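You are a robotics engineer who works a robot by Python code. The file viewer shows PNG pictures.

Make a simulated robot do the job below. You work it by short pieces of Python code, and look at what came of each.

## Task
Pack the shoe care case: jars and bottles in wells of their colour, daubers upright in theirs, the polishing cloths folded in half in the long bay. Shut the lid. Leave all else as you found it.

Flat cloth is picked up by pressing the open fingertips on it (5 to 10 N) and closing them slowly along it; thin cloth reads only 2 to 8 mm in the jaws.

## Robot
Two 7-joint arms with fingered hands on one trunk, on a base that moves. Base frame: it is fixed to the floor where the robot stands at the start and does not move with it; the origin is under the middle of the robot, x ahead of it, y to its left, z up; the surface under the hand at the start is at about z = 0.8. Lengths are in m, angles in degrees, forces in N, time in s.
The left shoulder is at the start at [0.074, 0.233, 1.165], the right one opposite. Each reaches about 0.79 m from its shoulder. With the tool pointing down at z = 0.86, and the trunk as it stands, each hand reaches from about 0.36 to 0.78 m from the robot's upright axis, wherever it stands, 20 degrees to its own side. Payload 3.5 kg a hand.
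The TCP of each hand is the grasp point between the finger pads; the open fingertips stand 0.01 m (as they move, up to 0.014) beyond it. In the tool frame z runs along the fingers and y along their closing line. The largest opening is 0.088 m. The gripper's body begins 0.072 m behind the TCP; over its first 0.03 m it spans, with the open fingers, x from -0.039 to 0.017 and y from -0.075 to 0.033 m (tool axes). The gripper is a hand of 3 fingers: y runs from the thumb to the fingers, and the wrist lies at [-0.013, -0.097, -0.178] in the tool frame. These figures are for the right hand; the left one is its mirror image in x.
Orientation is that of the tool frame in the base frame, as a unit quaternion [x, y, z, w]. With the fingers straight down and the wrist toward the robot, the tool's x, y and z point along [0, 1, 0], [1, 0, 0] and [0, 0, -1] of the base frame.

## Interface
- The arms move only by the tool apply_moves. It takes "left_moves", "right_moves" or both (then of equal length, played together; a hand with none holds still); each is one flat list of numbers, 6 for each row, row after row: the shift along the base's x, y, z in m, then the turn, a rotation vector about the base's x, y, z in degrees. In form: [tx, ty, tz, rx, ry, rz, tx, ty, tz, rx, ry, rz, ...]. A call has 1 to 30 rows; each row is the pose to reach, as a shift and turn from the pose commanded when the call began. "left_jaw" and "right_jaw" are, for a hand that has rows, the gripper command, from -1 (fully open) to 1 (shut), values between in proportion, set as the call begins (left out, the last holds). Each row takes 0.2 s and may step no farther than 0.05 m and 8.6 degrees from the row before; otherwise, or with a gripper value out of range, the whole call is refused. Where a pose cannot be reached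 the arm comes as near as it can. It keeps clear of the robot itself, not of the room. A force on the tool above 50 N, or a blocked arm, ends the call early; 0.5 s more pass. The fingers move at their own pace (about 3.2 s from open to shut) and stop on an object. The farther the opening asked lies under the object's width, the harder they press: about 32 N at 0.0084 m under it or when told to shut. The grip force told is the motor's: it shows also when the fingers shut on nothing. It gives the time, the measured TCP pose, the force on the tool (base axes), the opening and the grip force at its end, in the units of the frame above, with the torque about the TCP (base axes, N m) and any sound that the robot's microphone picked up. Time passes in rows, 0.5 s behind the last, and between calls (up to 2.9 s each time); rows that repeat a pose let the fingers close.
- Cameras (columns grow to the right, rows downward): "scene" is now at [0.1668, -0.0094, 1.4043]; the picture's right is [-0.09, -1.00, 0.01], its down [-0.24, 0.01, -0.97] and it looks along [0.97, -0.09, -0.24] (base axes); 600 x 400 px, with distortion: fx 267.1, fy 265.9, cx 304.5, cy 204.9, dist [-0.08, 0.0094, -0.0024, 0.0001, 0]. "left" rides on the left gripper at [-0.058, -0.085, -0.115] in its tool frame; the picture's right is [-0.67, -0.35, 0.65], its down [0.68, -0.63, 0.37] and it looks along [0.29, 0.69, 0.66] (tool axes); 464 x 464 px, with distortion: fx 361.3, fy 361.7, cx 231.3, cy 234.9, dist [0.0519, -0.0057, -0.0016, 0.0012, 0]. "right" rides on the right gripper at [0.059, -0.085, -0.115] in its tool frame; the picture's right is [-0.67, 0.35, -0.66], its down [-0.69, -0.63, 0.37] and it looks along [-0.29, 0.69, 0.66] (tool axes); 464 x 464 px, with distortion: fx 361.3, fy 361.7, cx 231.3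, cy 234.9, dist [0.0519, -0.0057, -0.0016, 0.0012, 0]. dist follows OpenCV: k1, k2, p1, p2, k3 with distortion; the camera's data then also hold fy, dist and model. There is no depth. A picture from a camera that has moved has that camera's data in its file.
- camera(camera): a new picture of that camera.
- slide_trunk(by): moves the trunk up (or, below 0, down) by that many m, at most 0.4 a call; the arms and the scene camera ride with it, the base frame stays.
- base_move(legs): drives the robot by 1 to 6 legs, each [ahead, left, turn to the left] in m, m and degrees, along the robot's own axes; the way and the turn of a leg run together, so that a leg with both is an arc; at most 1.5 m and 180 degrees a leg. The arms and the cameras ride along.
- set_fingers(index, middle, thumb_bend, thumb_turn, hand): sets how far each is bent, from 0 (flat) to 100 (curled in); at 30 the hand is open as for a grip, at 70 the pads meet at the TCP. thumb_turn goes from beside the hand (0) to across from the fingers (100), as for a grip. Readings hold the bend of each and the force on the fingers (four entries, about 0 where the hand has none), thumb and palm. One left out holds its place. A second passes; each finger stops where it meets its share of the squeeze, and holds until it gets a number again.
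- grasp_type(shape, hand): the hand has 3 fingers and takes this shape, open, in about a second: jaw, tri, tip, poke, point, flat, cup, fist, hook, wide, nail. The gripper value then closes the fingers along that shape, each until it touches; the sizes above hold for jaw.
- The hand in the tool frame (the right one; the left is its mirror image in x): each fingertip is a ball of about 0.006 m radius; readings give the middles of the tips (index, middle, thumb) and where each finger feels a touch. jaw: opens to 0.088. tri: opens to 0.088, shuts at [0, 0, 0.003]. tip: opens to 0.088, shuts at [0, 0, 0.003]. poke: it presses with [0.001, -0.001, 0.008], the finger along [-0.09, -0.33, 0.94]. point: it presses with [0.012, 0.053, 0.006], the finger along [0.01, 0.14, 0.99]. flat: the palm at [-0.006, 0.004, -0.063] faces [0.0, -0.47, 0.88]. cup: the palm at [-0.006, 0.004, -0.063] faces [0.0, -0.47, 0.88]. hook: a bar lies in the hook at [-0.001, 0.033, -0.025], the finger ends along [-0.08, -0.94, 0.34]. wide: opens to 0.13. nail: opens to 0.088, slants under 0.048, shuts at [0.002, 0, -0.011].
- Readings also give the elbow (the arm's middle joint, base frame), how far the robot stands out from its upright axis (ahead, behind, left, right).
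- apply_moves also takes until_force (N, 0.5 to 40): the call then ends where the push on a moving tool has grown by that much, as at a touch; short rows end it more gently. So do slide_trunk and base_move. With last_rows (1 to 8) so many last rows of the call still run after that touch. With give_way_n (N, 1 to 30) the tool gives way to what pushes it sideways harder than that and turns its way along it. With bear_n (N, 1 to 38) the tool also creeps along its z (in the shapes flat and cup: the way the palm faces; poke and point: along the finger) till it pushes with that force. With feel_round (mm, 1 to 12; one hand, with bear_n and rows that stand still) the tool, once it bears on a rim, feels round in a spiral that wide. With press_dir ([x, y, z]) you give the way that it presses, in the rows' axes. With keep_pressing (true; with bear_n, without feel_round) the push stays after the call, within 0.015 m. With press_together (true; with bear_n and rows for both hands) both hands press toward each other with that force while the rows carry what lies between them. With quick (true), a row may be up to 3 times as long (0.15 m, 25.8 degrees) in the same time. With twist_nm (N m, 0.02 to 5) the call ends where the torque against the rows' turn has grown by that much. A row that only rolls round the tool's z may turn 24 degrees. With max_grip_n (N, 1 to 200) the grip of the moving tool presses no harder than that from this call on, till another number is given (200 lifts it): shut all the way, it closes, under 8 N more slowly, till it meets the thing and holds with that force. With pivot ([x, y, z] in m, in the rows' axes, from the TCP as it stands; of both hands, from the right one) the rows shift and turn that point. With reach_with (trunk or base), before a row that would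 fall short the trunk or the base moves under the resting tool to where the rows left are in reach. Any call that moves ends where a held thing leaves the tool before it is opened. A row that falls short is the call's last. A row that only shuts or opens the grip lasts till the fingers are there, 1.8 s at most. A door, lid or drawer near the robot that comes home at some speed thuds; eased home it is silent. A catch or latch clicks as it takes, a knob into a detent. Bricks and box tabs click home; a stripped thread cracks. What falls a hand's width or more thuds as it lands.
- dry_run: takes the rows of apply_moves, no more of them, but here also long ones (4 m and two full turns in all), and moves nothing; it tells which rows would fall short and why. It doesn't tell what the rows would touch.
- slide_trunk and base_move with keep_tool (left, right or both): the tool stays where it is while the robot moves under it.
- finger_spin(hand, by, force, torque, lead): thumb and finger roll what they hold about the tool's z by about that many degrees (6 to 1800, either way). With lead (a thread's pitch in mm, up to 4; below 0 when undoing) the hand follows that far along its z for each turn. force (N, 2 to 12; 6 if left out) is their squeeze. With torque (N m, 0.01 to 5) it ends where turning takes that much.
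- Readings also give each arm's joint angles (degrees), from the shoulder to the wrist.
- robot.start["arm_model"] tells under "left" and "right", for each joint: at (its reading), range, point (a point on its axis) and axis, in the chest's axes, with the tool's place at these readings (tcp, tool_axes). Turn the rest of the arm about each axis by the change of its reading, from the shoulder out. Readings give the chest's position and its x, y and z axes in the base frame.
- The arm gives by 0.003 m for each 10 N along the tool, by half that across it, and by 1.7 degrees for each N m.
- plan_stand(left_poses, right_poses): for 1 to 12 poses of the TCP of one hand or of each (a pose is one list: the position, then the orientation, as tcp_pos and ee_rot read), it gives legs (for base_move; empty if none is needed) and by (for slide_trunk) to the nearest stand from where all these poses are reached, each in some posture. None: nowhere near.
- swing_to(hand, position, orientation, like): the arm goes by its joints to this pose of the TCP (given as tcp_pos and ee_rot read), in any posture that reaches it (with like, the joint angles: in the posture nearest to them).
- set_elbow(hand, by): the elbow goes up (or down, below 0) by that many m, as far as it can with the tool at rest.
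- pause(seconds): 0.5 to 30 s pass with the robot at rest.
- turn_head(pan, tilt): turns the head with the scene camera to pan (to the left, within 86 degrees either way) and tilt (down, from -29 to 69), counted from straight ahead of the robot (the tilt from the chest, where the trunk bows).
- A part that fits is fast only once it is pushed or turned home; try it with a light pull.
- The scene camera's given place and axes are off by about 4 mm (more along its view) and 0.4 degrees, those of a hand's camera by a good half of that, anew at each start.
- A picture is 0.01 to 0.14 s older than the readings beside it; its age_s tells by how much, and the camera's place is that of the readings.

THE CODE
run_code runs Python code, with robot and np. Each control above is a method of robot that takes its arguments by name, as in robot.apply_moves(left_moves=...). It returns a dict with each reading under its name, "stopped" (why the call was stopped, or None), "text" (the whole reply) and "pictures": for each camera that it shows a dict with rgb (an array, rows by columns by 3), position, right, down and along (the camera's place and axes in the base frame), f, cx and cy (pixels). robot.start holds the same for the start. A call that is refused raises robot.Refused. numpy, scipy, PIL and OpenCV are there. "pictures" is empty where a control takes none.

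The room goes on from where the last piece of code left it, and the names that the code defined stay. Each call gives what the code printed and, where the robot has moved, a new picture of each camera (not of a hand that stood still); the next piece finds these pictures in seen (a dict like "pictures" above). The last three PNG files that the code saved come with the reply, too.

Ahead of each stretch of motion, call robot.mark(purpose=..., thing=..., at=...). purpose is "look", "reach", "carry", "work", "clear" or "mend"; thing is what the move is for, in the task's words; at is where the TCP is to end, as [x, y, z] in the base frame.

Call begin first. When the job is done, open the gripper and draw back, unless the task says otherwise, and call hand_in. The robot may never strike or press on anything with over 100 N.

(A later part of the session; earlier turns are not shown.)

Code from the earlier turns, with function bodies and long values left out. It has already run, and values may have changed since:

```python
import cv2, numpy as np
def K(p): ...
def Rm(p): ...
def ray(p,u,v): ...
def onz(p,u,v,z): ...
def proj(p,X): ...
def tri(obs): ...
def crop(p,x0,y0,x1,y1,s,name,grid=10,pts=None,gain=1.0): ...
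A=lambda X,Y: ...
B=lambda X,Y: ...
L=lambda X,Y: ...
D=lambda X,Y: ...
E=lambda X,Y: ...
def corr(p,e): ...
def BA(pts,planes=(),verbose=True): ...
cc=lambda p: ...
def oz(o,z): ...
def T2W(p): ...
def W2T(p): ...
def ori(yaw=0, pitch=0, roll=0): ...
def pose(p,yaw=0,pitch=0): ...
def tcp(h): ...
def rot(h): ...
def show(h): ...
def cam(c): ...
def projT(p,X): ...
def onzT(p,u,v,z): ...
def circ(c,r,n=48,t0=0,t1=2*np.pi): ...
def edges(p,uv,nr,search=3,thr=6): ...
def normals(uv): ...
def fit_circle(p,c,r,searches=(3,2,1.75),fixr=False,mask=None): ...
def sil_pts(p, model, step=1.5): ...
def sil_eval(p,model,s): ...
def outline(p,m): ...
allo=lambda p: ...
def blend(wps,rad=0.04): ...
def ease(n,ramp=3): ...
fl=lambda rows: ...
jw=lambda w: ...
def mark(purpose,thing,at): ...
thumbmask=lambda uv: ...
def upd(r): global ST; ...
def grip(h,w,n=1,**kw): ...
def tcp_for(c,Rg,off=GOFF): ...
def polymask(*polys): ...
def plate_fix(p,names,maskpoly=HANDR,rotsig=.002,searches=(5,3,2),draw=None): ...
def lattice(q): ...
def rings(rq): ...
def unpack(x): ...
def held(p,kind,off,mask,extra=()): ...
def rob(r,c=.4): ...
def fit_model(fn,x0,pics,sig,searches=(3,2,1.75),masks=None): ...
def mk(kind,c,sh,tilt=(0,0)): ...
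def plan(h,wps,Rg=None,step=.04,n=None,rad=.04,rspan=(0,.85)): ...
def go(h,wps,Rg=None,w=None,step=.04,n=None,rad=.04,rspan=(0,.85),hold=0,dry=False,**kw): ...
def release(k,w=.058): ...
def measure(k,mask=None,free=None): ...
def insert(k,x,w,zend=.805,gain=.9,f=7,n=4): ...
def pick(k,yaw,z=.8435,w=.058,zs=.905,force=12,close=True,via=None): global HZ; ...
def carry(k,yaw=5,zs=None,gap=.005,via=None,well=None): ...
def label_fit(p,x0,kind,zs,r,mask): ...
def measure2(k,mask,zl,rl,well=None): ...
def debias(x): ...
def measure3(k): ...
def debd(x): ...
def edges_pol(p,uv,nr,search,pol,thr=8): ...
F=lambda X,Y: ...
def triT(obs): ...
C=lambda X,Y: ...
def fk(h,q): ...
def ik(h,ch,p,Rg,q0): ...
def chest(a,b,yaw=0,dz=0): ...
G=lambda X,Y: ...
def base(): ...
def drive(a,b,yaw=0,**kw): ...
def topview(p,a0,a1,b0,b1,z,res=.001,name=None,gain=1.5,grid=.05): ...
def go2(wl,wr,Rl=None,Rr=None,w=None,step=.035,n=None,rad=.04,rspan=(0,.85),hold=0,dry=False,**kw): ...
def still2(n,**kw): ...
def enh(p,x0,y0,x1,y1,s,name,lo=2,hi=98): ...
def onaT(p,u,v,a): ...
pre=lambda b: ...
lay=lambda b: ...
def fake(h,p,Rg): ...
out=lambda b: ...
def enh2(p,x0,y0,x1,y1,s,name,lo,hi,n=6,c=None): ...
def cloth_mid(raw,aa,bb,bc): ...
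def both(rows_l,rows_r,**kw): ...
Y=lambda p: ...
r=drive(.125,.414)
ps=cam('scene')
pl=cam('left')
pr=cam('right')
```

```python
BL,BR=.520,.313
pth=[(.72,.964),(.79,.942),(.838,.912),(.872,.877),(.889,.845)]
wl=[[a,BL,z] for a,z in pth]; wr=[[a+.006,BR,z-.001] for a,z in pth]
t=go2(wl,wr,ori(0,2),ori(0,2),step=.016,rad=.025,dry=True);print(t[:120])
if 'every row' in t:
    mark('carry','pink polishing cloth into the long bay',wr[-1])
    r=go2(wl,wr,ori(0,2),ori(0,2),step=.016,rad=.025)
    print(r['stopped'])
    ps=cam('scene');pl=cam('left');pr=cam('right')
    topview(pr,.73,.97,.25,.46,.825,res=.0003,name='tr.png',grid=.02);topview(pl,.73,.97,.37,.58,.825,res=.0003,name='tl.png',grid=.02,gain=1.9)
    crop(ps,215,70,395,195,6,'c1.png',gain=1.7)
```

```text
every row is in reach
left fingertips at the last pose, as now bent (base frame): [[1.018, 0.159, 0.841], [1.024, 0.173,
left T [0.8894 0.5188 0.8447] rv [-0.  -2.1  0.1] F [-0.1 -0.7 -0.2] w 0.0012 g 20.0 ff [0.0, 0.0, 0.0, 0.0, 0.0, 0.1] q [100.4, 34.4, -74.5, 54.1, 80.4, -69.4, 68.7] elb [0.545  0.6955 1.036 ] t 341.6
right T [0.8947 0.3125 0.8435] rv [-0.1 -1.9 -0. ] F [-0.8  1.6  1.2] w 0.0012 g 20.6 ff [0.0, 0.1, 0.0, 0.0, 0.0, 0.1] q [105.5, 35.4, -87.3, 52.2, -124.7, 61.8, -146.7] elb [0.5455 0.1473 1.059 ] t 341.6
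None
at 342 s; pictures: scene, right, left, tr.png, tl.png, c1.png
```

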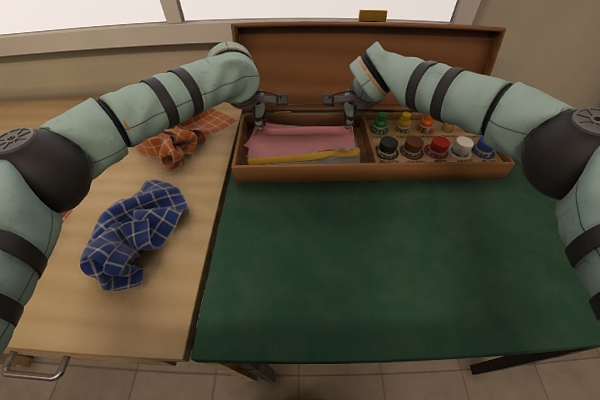

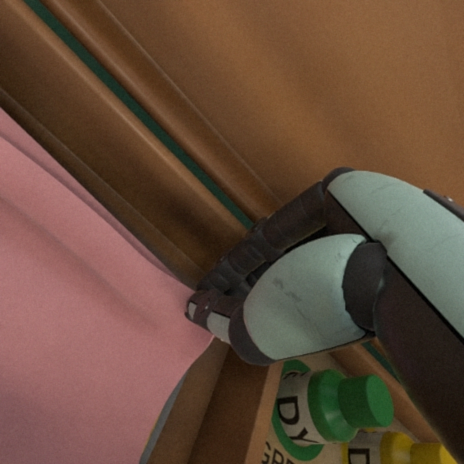

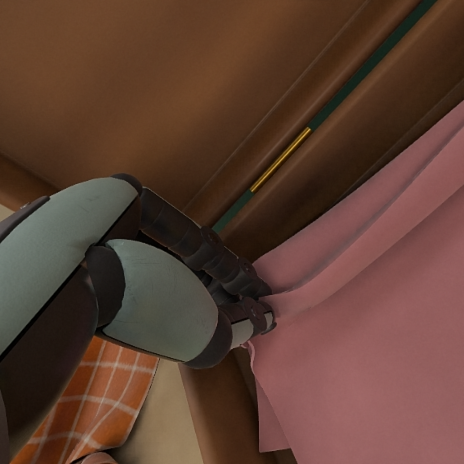

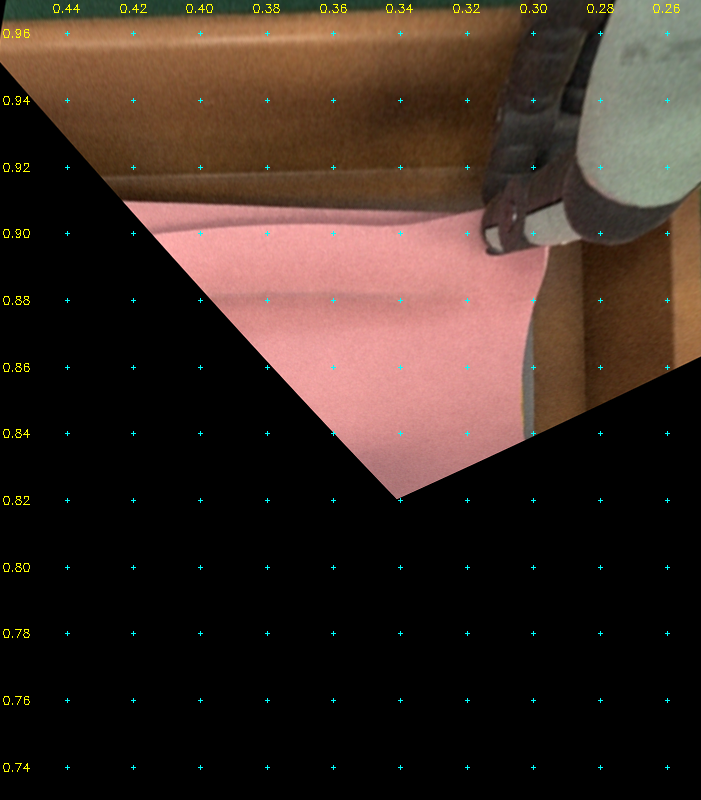

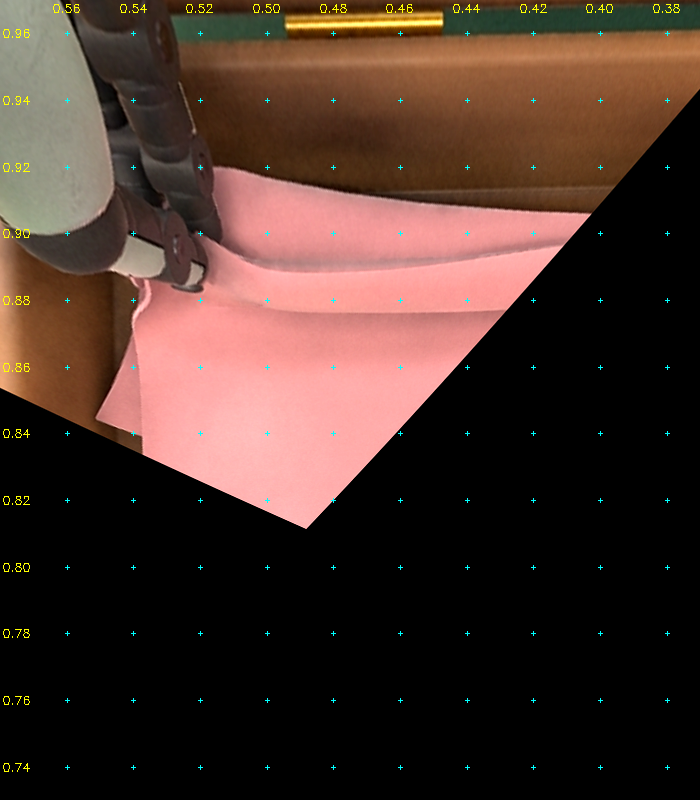

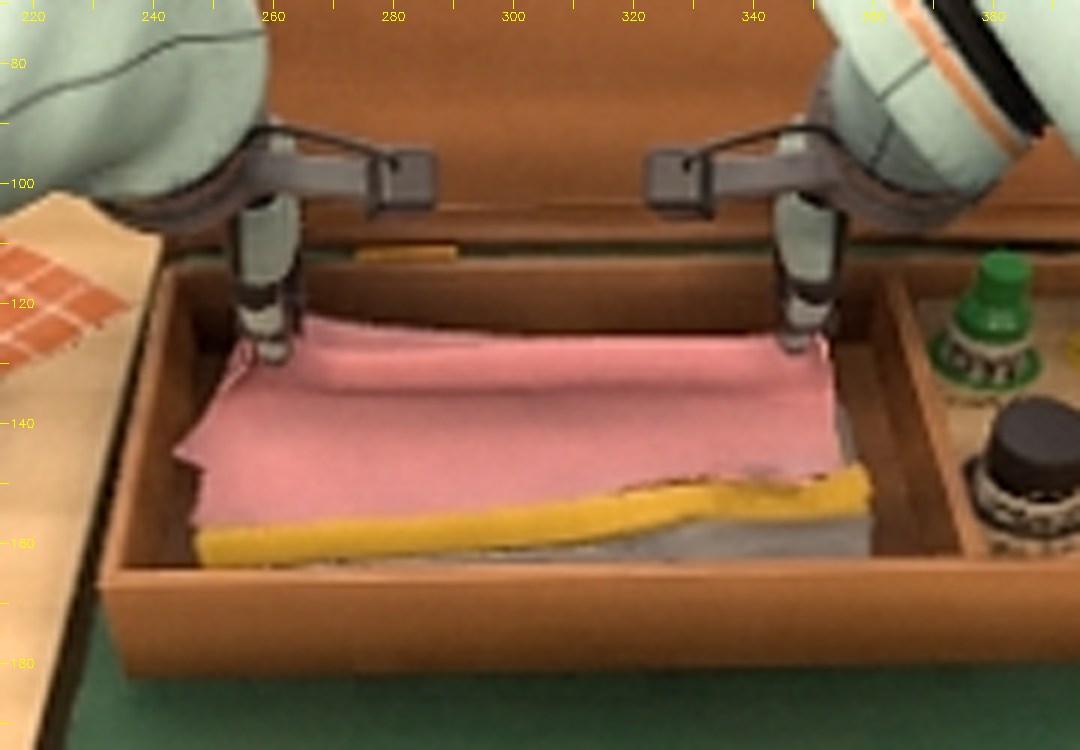

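```python
print('lower L',triT([(ps,243.5,145),(pl,259,451)]))
for z in (.82,.83,.837): print('upper L',onzT(ps,246.5,156.5,z),'upper R',onzT(ps,354.5,147,z))
print('back ridge L',triT([(ps,265,122),(pl,252,264)]))
crop(ps,235,115,305,170,14,'c1.png',gain=1.8)
crop(ps,300,115,370,170,14,'c2.png',gain=1.8)
crop(pr,100,290,280,464,5,'c3.png',gain=2)
```

```text
lower L (array([0.8473, 0.5564, 0.8196]), [array([0.4, 0.3]), array([-2.9,  0.2])])
upper L [0.8082 0.545  0.82  ] upper R [0.841  0.3011 0.82  ]
upper L [0.797  0.5419 0.83  ] upper R [0.8289 0.304  0.83  ]
upper L [0.7891 0.5396 0.837 ] upper R [0.8205 0.3061 0.837 ]
back ridge L (array([0.9037, 0.5092, 0.8432]), [array([0.3, 0.2]), array([-2.2,  0.3])])
at 342 s; pictures: c1.png, c2.png, c3.png
```

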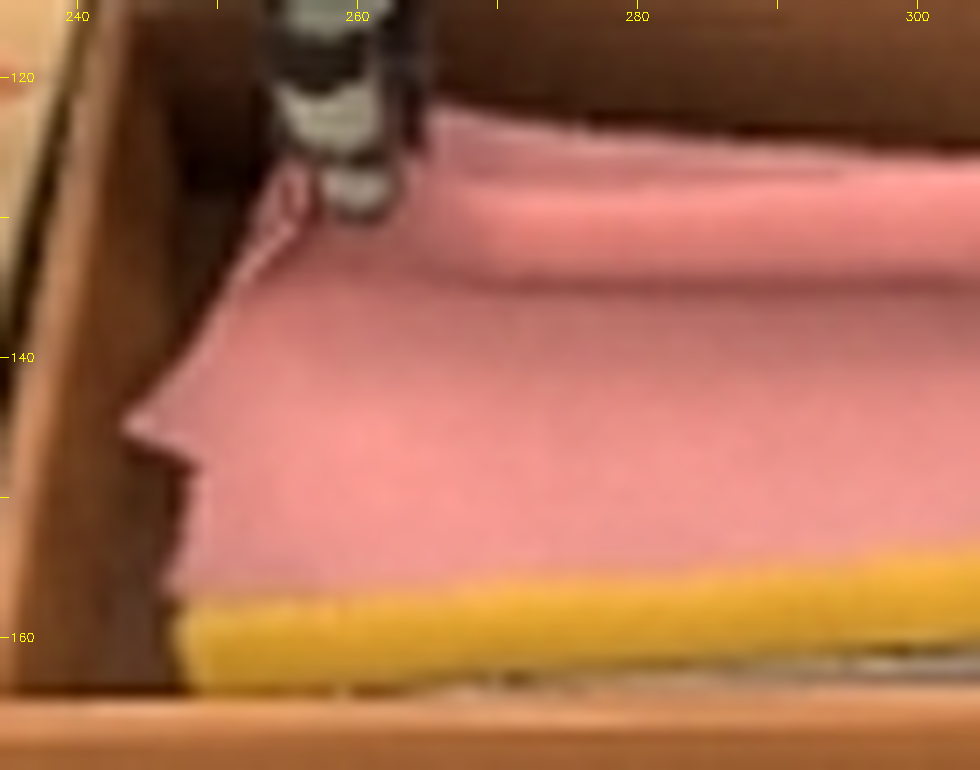

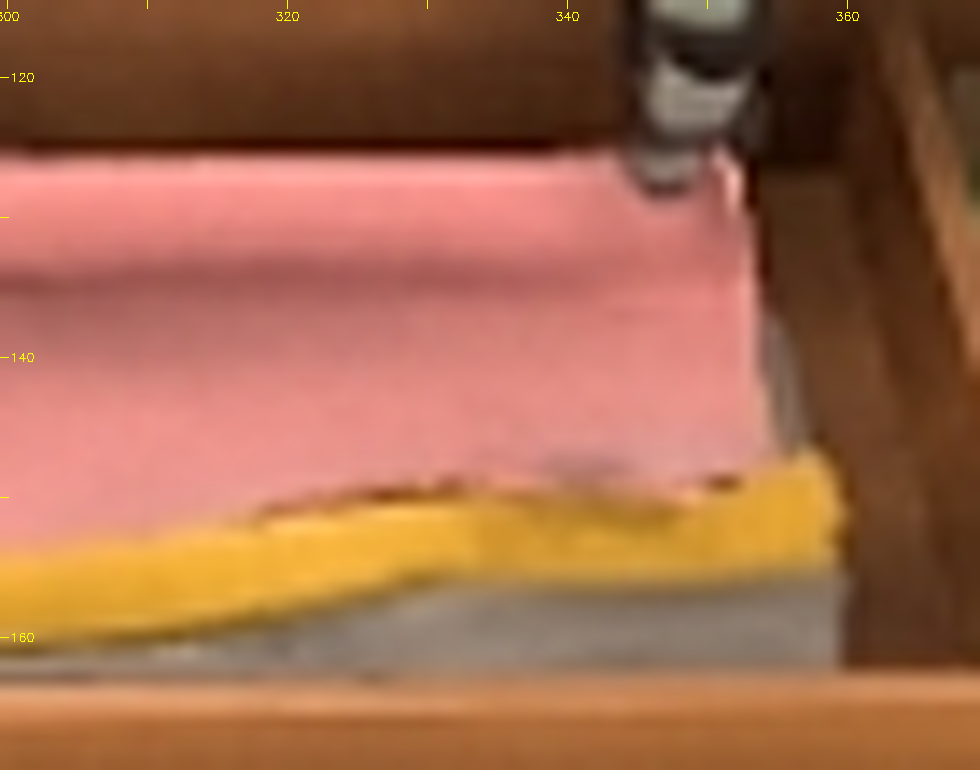

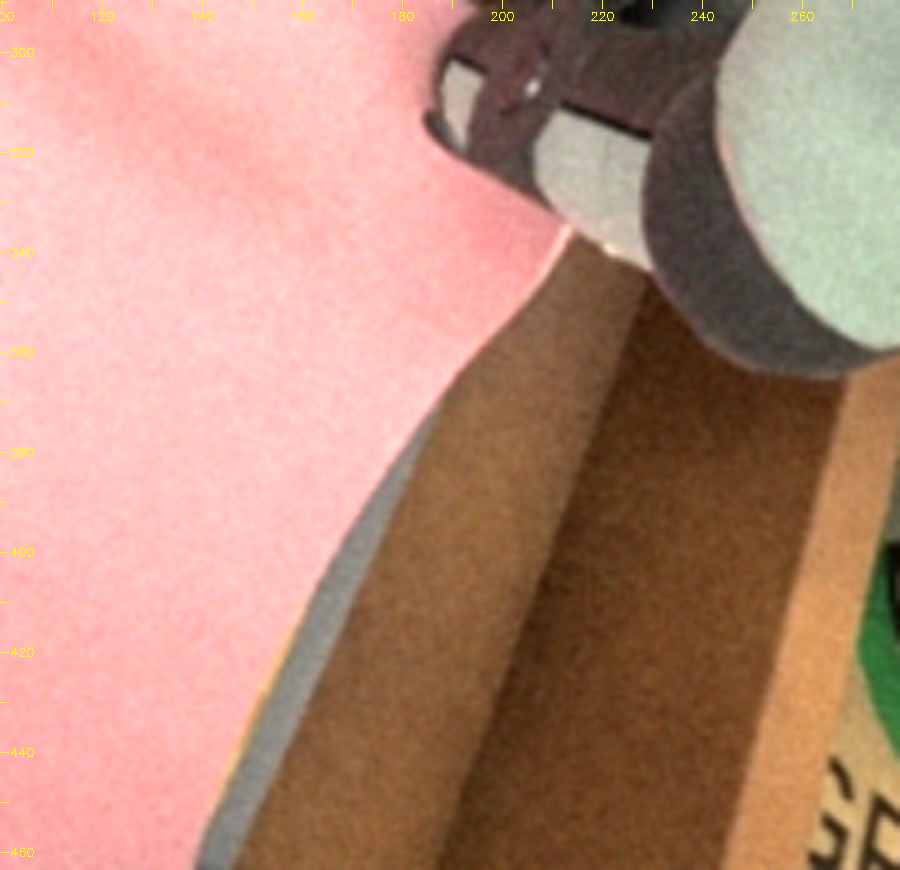

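```python
BL,BR=.518,.311
pth=[(.876,.89),(.848,.94),(.80,.97),(.748,.97)]
wl=[[a,BL,z] for a,z in pth]; wr=[[a+.005,BR,z] for a,z in pth]
t=go2(wl,wr,ori(0,0),ori(0,0),step=.018,rad=.025,dry=True);print(t[:60])
if 'every row' in t:
    mark('mend','pink polishing cloth, lay its halves evenly',wr[-1])
    r=go2(wl,wr,ori(0,0),ori(0,0),step=.018,rad=.025)
    print(r['stopped'])
    ps=cam('scene');pl=cam('left');pr=cam('right')
    crop(ps,215,70,395,195,6,'c1.png',gain=1.7)
```

```text
every row is in reach
left fingertips at the last pose, as n
left T [0.7479 0.519  0.9701] rv [-0.   0.2  0.1] F [ 0.5 -0.5  0.6] w 0.0012 g 20.2 ff [0.0, 0.1, 0.0, 0.0, 0.0, 0.0] q [112.4, 56.1, -74.2, 97.4, 99.4, -95.3, 97.6] elb [0.5075 0.7818 1.125 ] t 345.6
right T [0.7533 0.3115 0.9703] rv [ 0.  -0.2 -0. ] F [-1.3  0.  -0.1] w 0.0012 g 20.1 ff [0.0, 0.0, 0.0, 0.1, 0.0, 0.0] q [121.7, 58.5, -88.1, 97.1, -127.7, 83.7, -134.3] elb [0.4941 0.0579 1.161 ] t 345.6
None
at 346 s; pictures: scene, right, left, c1.png
```

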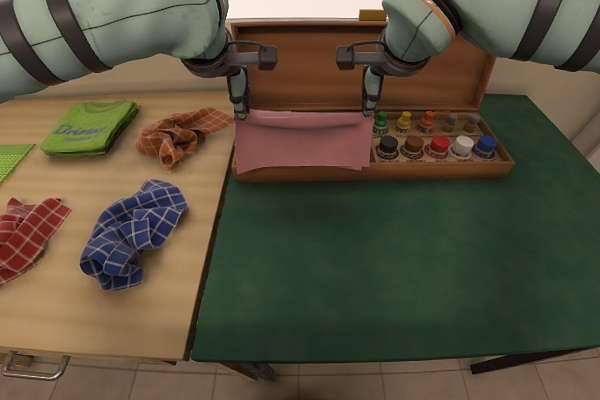

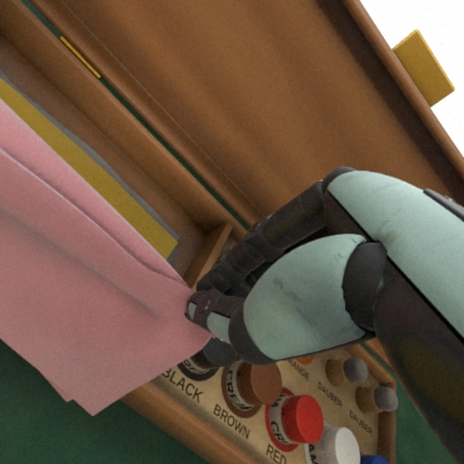

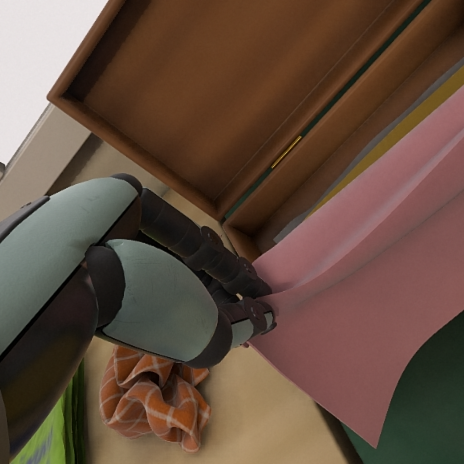

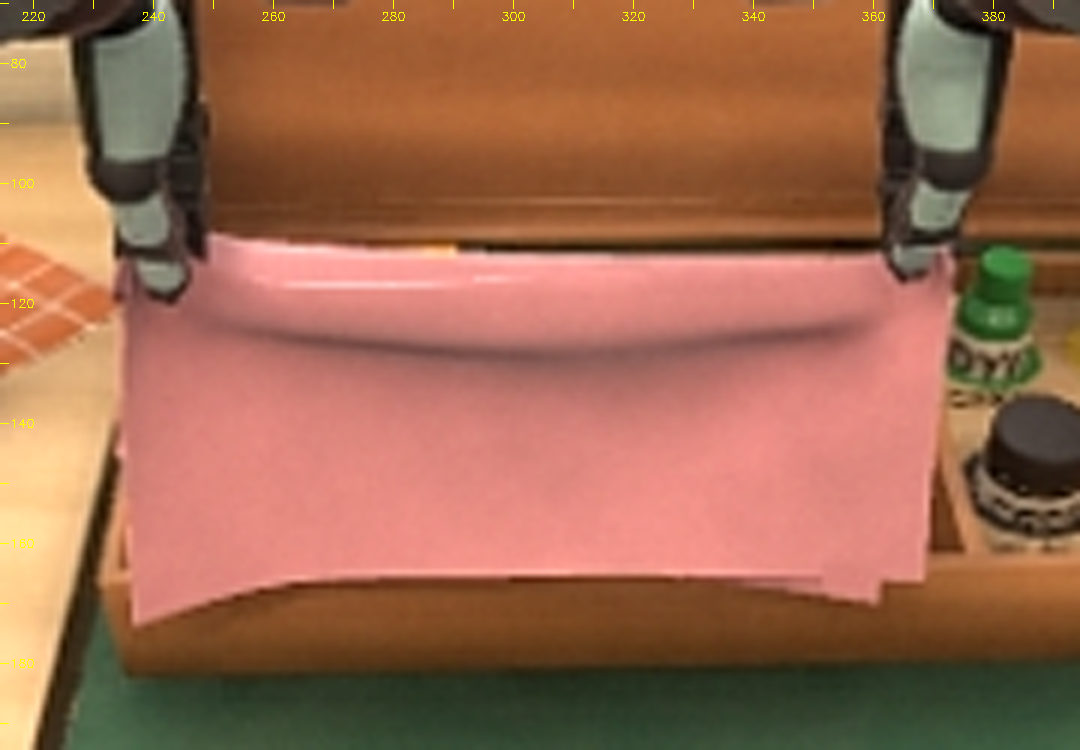

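```python
print('near R',triT([(ps,368,166),(pr,93,416)]))
print('far R',triT([(ps,361,170),(pr,67,400)]))
print('near L',triT([(ps,236.5,174),(pl,375,449)]))
for a in (.72,.73,.74,.75,.76,.77,.78): print(a,onaT(ps,233.5,145.5,a))
crop(pl,190,220,330,380,6,'c2.png',gain=2.2)
crop(pr,150,240,280,380,6,'c3.png',gain=2.0)
crop(ps,225,100,275,180,12,'c1.png',gain=1.7)
P2=(ps,pl,pr)
```

```text
near R (array([0.7179, 0.2987, 0.8763]), [array([ 0.3, -0.1]), array([-0.9, -0.5])])
far R (array([0.7202, 0.3105, 0.8633]), [array([-0.3,  0. ]), array([1. , 0.7])])
near L (array([0.6955, 0.5376, 0.8774]), [array([0.4, 0.1]), array([-1.3,  0.7])])
0.72 [0.72   0.5387 0.9225]
0.73 [0.73   0.542  0.9143]
0.74 [0.74   0.5453 0.9061]
0.75 [0.75   0.5486 0.8979]
0.76 [0.76   0.552  0.8897]
0.77 [0.77   0.5553 0.8815]
0.78 [0.78   0.5586 0.8733]
at 346 s; pictures: c2.png, c3.png, c1.png
```

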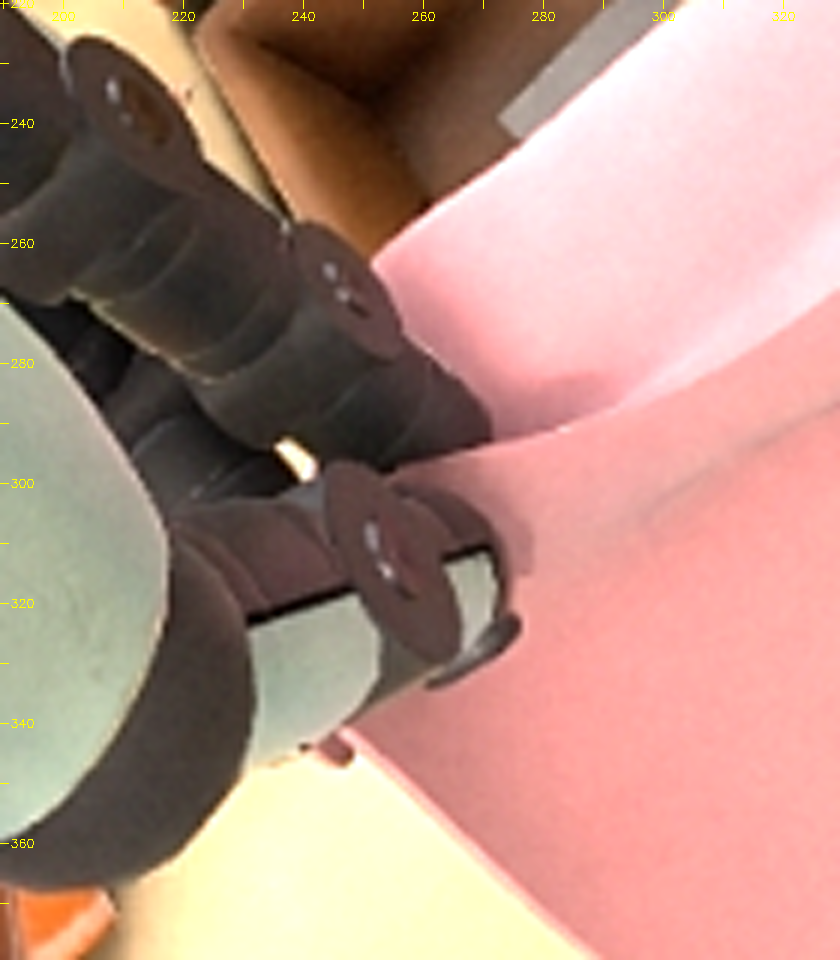

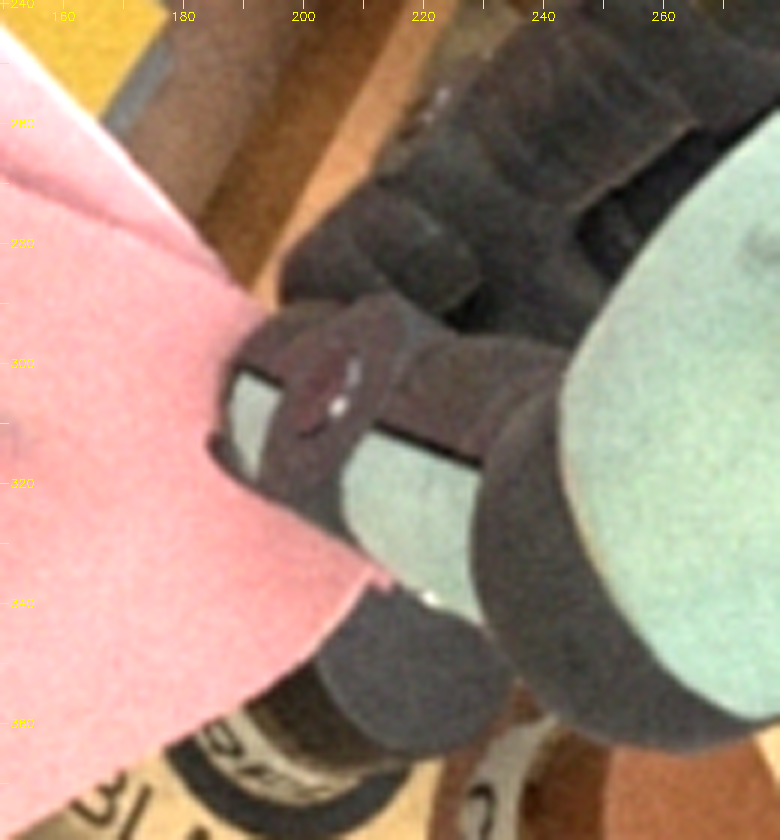

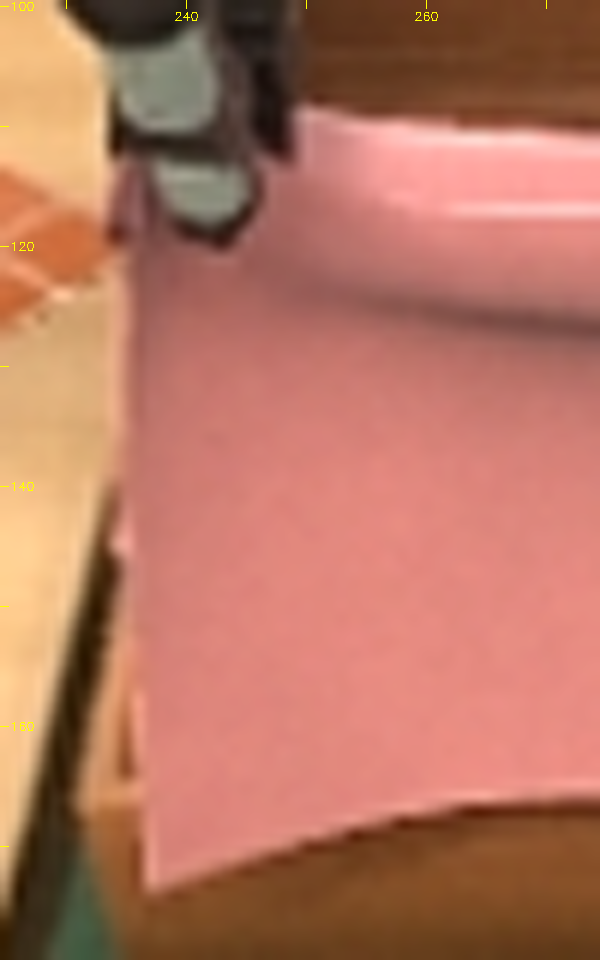

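```python
BL,BR=.517,.311
pth=[(.753,.94),(.769,.918),(.80,.90),(.832,.872),(.85,.841)]
wl=[[a,BL,z] for a,z in pth]; wr=[[a+.008,BR,z+.004] for a,z in pth]
t=go2(wl,wr,ori(0,0),ori(0,0),step=.014,rad=.02,dry=True);print(t[:60])
if 'every row' in t:
    mark('mend','pink polishing cloth, lay its halves evenly',wl[-1])
    r=go2(wl,wr,ori(0,0),ori(0,0),step=.014,rad=.02)
    print(r['stopped'])
    ps=cam('scene');pl=cam('left');pr=cam('right')
    topview(pl,.73,.95,.37,.58,.825,res=.0003,name='tl.png',grid=.02,gain=1.9)
    crop(ps,215,70,395,195,6,'c1.png',gain=1.7)
```

```text
every row is in reach
left fingertips at the last pose, as n
left T [0.8501 0.5162 0.8409] rv [-0.1 -0.1  0.1] F [ 0.1 -1.4 -0.1] w 0.0012 g 19.9 ff [0.0, 0.0, 0.0, 0.1, 0.0, 0.1] q [99.6, 40.3, -76.0, 68.5, 81.2, -74.7, 78.6] elb [0.5389 0.7253 1.042 ] t 349.4
right T [0.8579 0.3107 0.8449] rv [ 0.  -0.2 -0. ] F [-3.4 -0.4  0.3] w 0.0012 g 20.2 ff [0.1, 0.1, 0.0, 0.0, 0.1, 0.0] q [106.6, 42.1, -89.1, 66.9, -127.9, 65.6, -139.5] elb [0.5383 0.1156 1.073 ] t 349.4
None
at 349 s; pictures: scene, right, left, tl.png, c1.png
```

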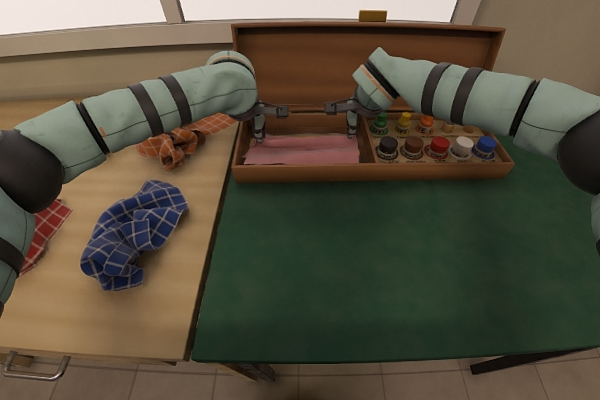

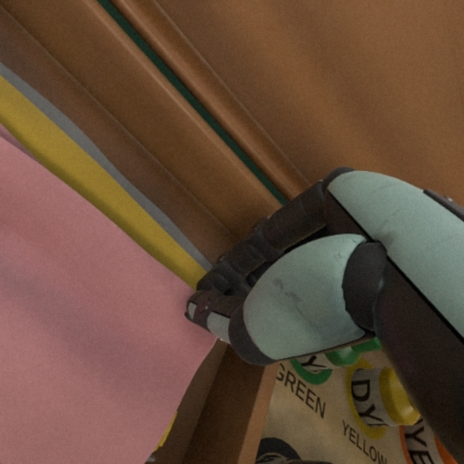

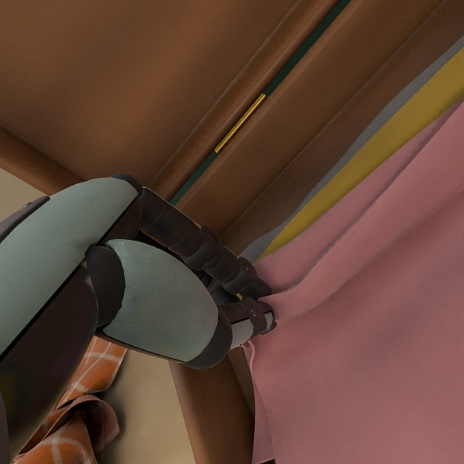

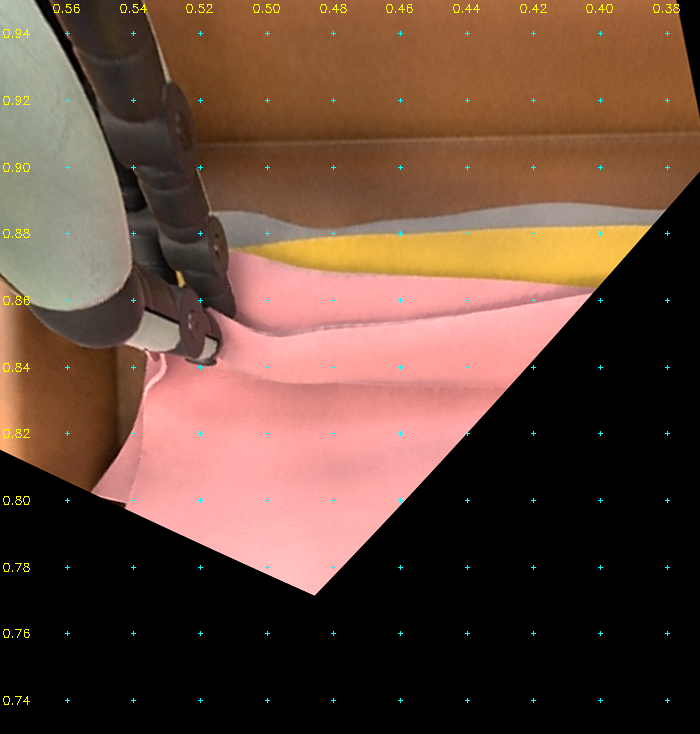

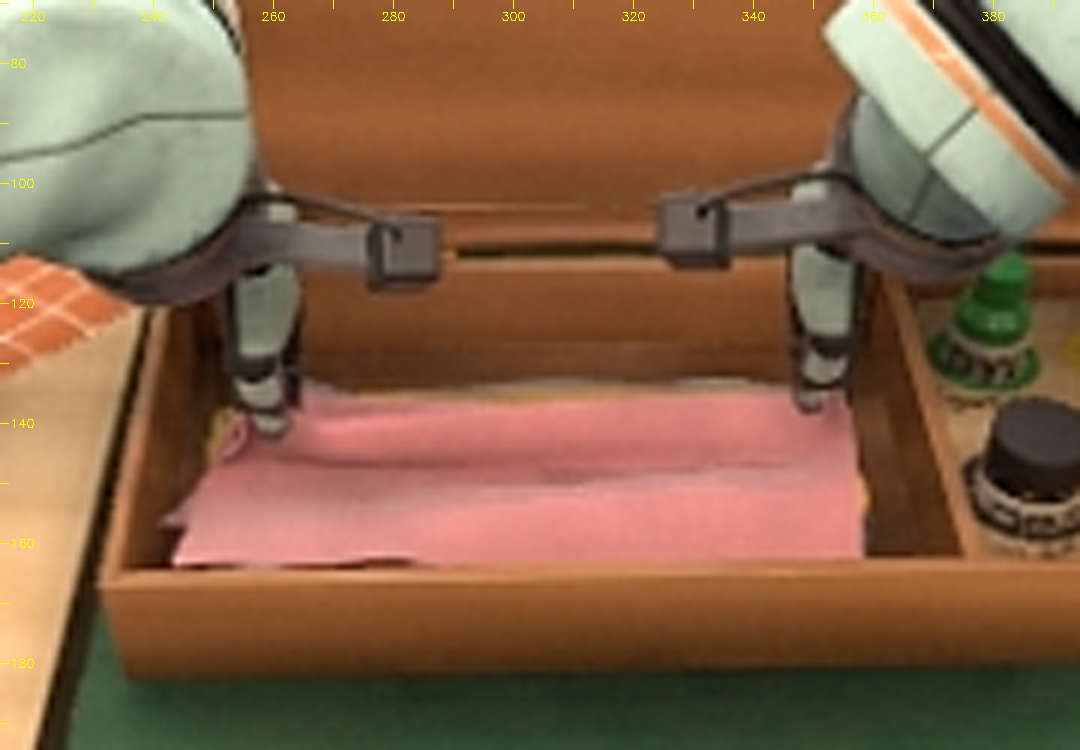

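```python
crop(pl,210,240,330,400,6,'c2.png',gain=2.2)
r=upd(robot.apply_moves(left_moves=[0.]*6,left_jaw=jw(.022),max_grip_n=200));show('left');show('right');print(r['left_fingertips'],r['stopped'])
ps=cam('scene');pl=cam('left');pr=cam('right')
crop(pl,210,240,330,400,6,'c3.png',gain=2.2)
crop(ps,215,70,395,195,6,'c1.png',gain=1.7)
```

```text
left T [0.85   0.5163 0.8409] rv [-0.1 -0.1  0.1] F [ 0.1 -1.4 -0.1] w 0.0211 g 0.0 ff [0.1, 0.0, 0.1, 0.0, 0.0, 0.0] q [99.6, 40.3, -76.0, 68.5, 81.2, -74.7, 78.7] elb [0.5385 0.7262 1.042 ] t 350.7
right T [0.8579 0.3107 0.845 ] rv [ 0.  -0.2 -0. ] F [-3.3 -0.3  0.3] w 0.0012 g 20.1 ff [0.1, 0.0, 0.1, 0.0, 0.0, 0.0] q [106.6, 42.1, -89.1, 66.9, -127.9, 65.6, -139.4] elb [0.5383 0.1156 1.073 ] t 350.7
[[-0.0048, 0.0173, 0.0039], [0.0088, 0.0176, 0.0036], [0.0001, -0.0179, 0.003]] None
at 351 s; pictures: scene, left, c2.png, c3.png, c1.png
```

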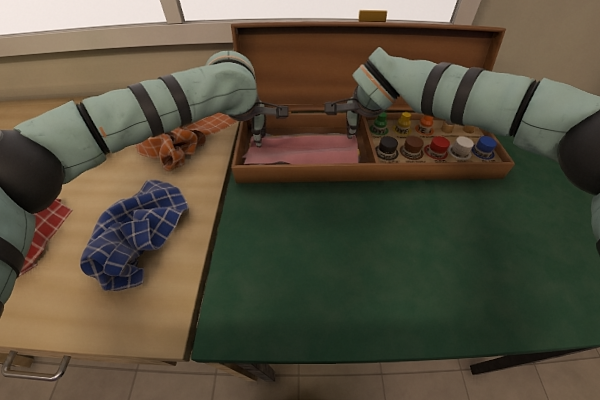

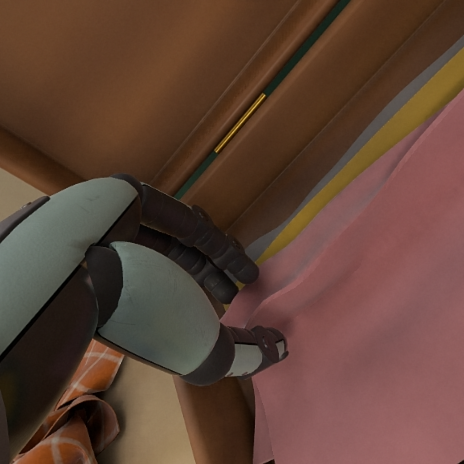

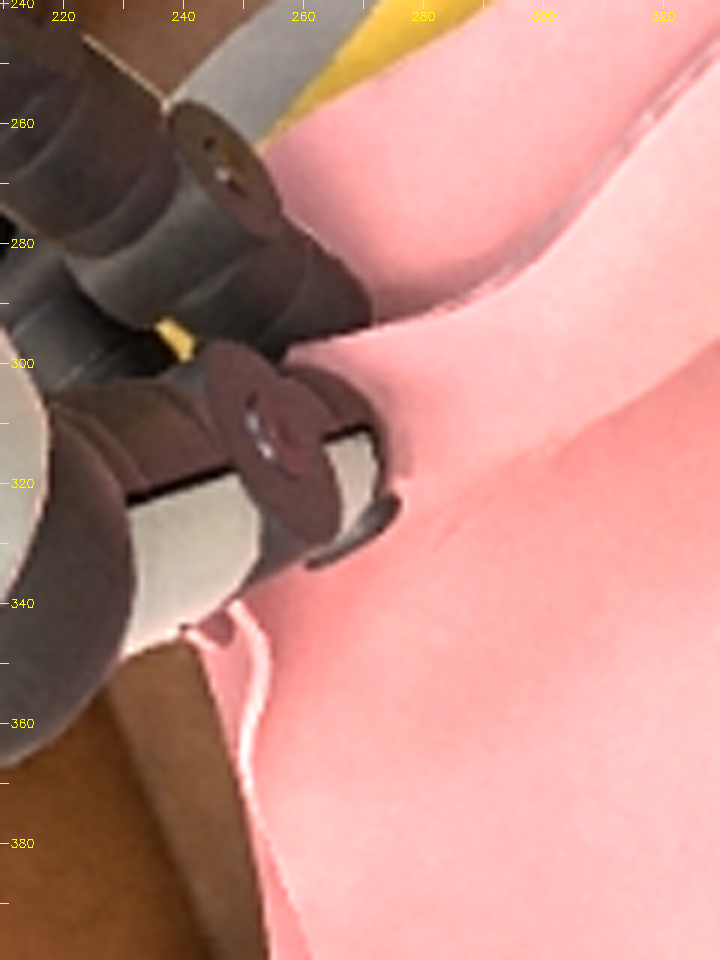

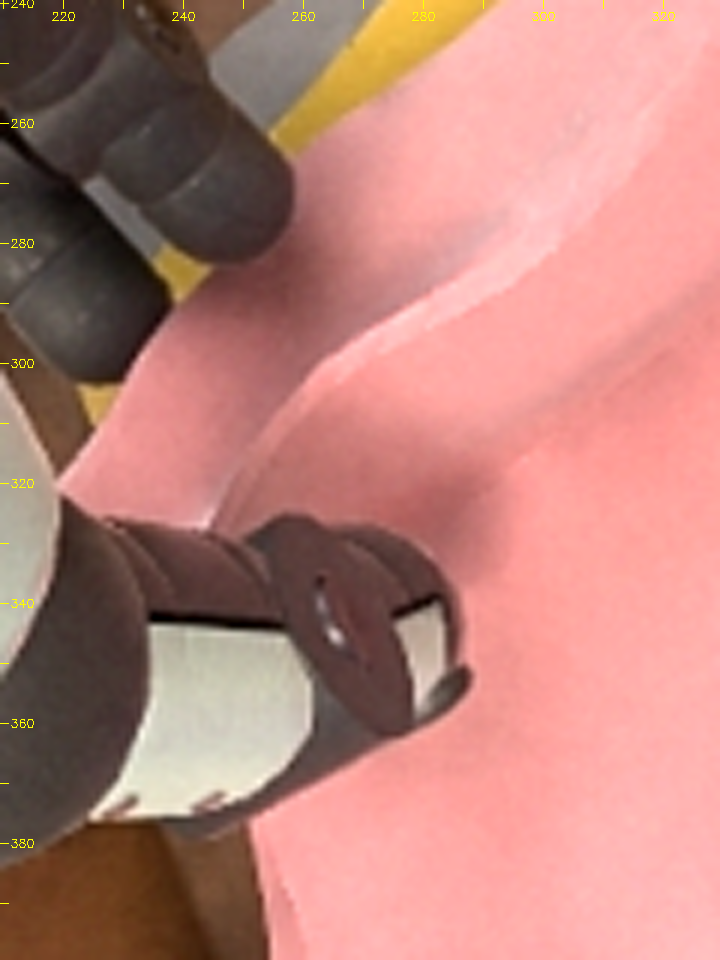

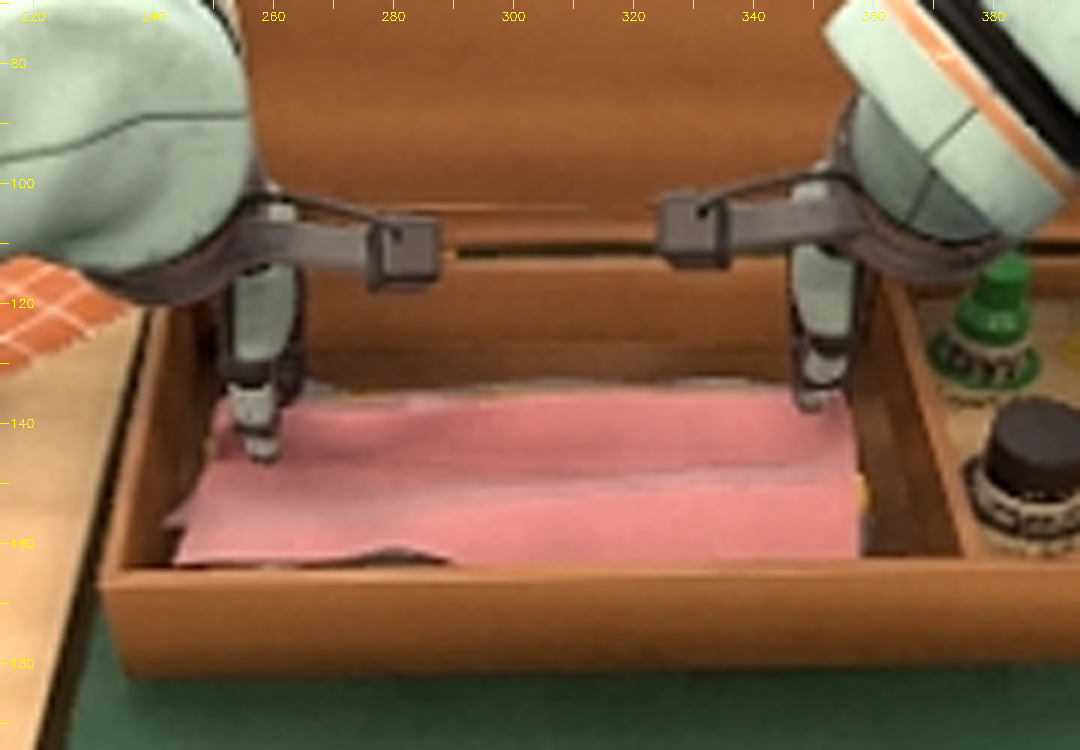

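```python
for nm,pts in (('near',[(247,322),(262,301),(280,291),(300,279)]),('far',[(222,318),(243,287),(258,268),(280,251)]),('foot',[(292,313),(310,301)])):
    for z in (.825,.832,.84):
        print(nm,z,[tuple(np.round(onzT(pl,u,v,z)[:2],4)) for u,v in pts])
for z in (.825,.832,.84,.845): print('scene sil',z,onzT(ps,270,137.3,z),onzT(ps,251.5,137,z),'foot',onzT(ps,270,147,z))
topview(pl,.79,.90,.46,.57,.835,res=.00015,name='tl.png',grid=.01,gain=1.9)
crop(ps,235,120,305,170,14,'c1.png',gain=1.8)
```

```text
near 0.825 [(np.float64(0.8518), np.float64(0.5283)), (np.float64(0.8549), np.float64(0.5163)), (np.float64(0.8524), np.float64(0.5061)), (np.float64(0.8501), np.float64(0.4951))]
near 0.832 [(np.float64(0.847), np.float64(0.5245)), (np.float64(0.85), np.float64(0.5132)), (np.float64(0.8476), np.float64(0.5035)), (np.float64(0.8455), np.float64(0.4931))]
near 0.84 [(np.float64(0.8416), np.float64(0.5202)), (np.float64(0.8444), np.float64(0.5096)), (np.float64(0.8421), np.float64(0.5005)), (np.float64(0.8401), np.float64(0.4908))]
far 0.825 [(np.float64(0.8634), np.float64(0.5402)), (np.float64(0.8687), np.float64(0.5219)), (np.float64(0.871), np.float64(0.5099)), (np.float64(0.8693), np.float64(0.4956))]
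far 0.832 [(np.float64(0.8581), np.float64(0.5358)), (np.float64(0.8631), np.float64(0.5185)), (np.float64(0.8652), np.float64(0.5071)), (np.float64(0.8637), np.float64(0.4936))]
far 0.84 [(np.float64(0.8519), np.float64(0.5308)), (np.float64(0.8566), np.float64(0.5146)), (np.float64(0.8586), np.float64(0.5039)), (np.float64(0.8572), np.float64(0.4913))]
foot 0.825 [(np.float64(0.84), np.float64(0.5065)), (np.float64(0.8388), np.float64(0.4968))]
foot 0.832 [(np.float64(0.8358), np.float64(0.5039)), (np.float64(0.8347), np.float64(0.4947))]
foot 0.84 [(np.float64(0.8311), np.float64(0.5009)), (np.float64(0.8301), np.float64(0.4923))]
scene sil 0.825 [0.8703 0.4971 0.825 ] [0.8718 0.541  0.825 ] foot [0.835  0.4943 0.825 ]
scene sil 0.832 [0.8613 0.4957 0.832 ] [0.8627 0.5389 0.832 ] foot [0.8266 0.493  0.832 ]
scene sil 0.84 [0.8509 0.4941 0.84  ] [0.8523 0.5364 0.84  ] foot [0.8169 0.4914 0.84  ]
scene sil 0.845 [0.8444 0.4932 0.845 ] [0.8458 0.5348 0.845 ] foot [0.8109 0.4905 0.845 ]
at 351 s; pictures: tl.png, c1.png
```

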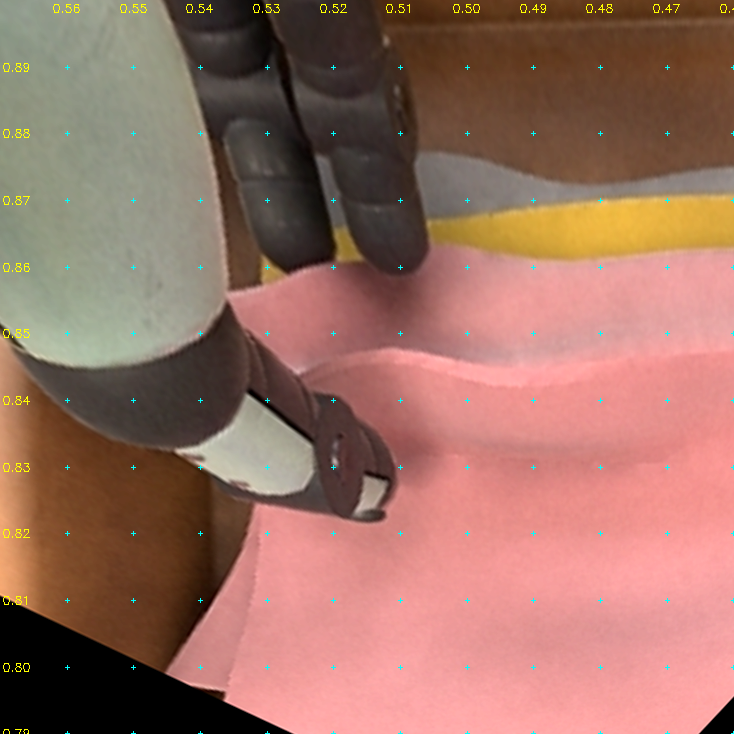

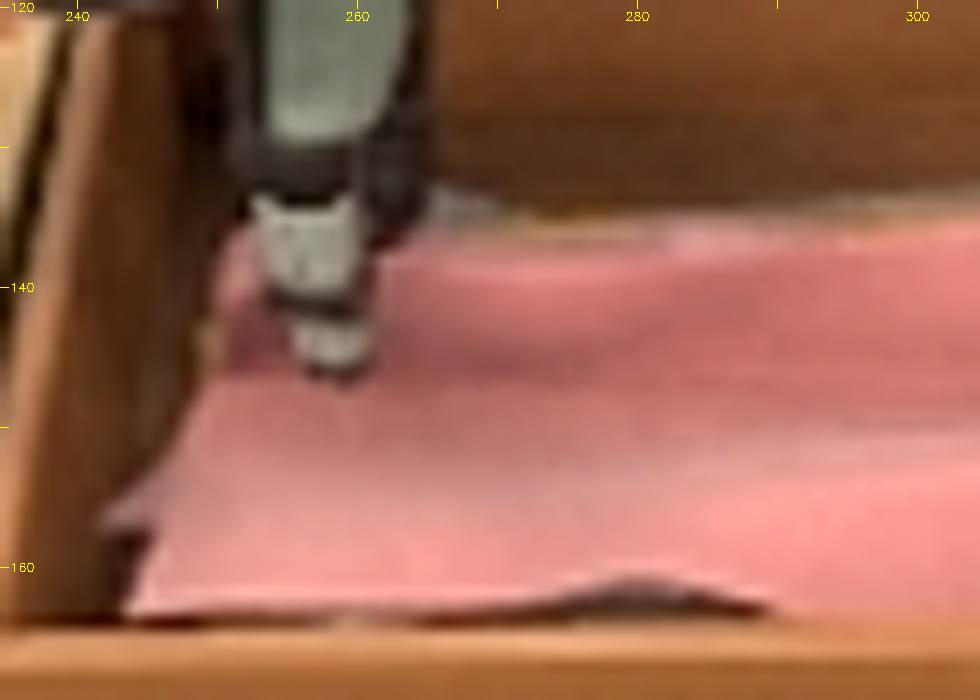

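```python
mark('mend','pink polishing cloth, retake the front crest',[.840,.515,.829])
r=go('left',[[.841,.515,.840],[.840,.515,.829]],ori(0,0),n=4,rad=.004)
print(r['stopped'],r['left_fingertips'])
pl=cam('left');crop(pl,210,240,330,400,6,'c2.png',gain=2.2)
r=upd(robot.apply_moves(left_moves=[0.]*6,left_jaw=1,max_grip_n=20));show('left');print(r['left_fingertips'],r['stopped'])
ps=cam('scene');pl=cam('left')
crop(pl,210,240,330,400,6,'c3.png',gain=2.2)
crop(ps,215,70,395,195,6,'c1.png',gain=1.7)
```

```text
left T [0.8397 0.5155 0.8288] rv [-0.1 -0.1 -0.3] F [-0.8 -0.4  0.3] w 0.0207 g 0.1 ff [0.0, 0.0, 0.0, 0.1, 0.0, 0.0] q [98.3, 41.4, -76.4, 72.1, 79.5, -74.5, 81.0] elb [0.5369 0.7331 1.036 ] t 351.7
None [[-0.0055, 0.0169, 0.0035], [0.0093, 0.0168, 0.0042], [0.0001, -0.0179, 0.003]]
left T [0.8397 0.5153 0.8291] rv [ 0.   0.  -0.3] F [-0.9 -0.4  0.4] w 0.0 g 19.8 ff [0.1, 0.1, 0.1, 0.1, 0.0, 0.0] q [98.3, 41.4, -76.4, 72.1, 79.5, -74.5, 81.0] elb [0.5369 0.7331 1.036 ] t 353.4
[[-0.0053, 0.0034, 0.0044], [0.0091, 0.0043, 0.0052], [0.0012, -0.0084, 0.0043]] None
at 354 s; pictures: scene, left, c2.png, c3.png, c1.png
```

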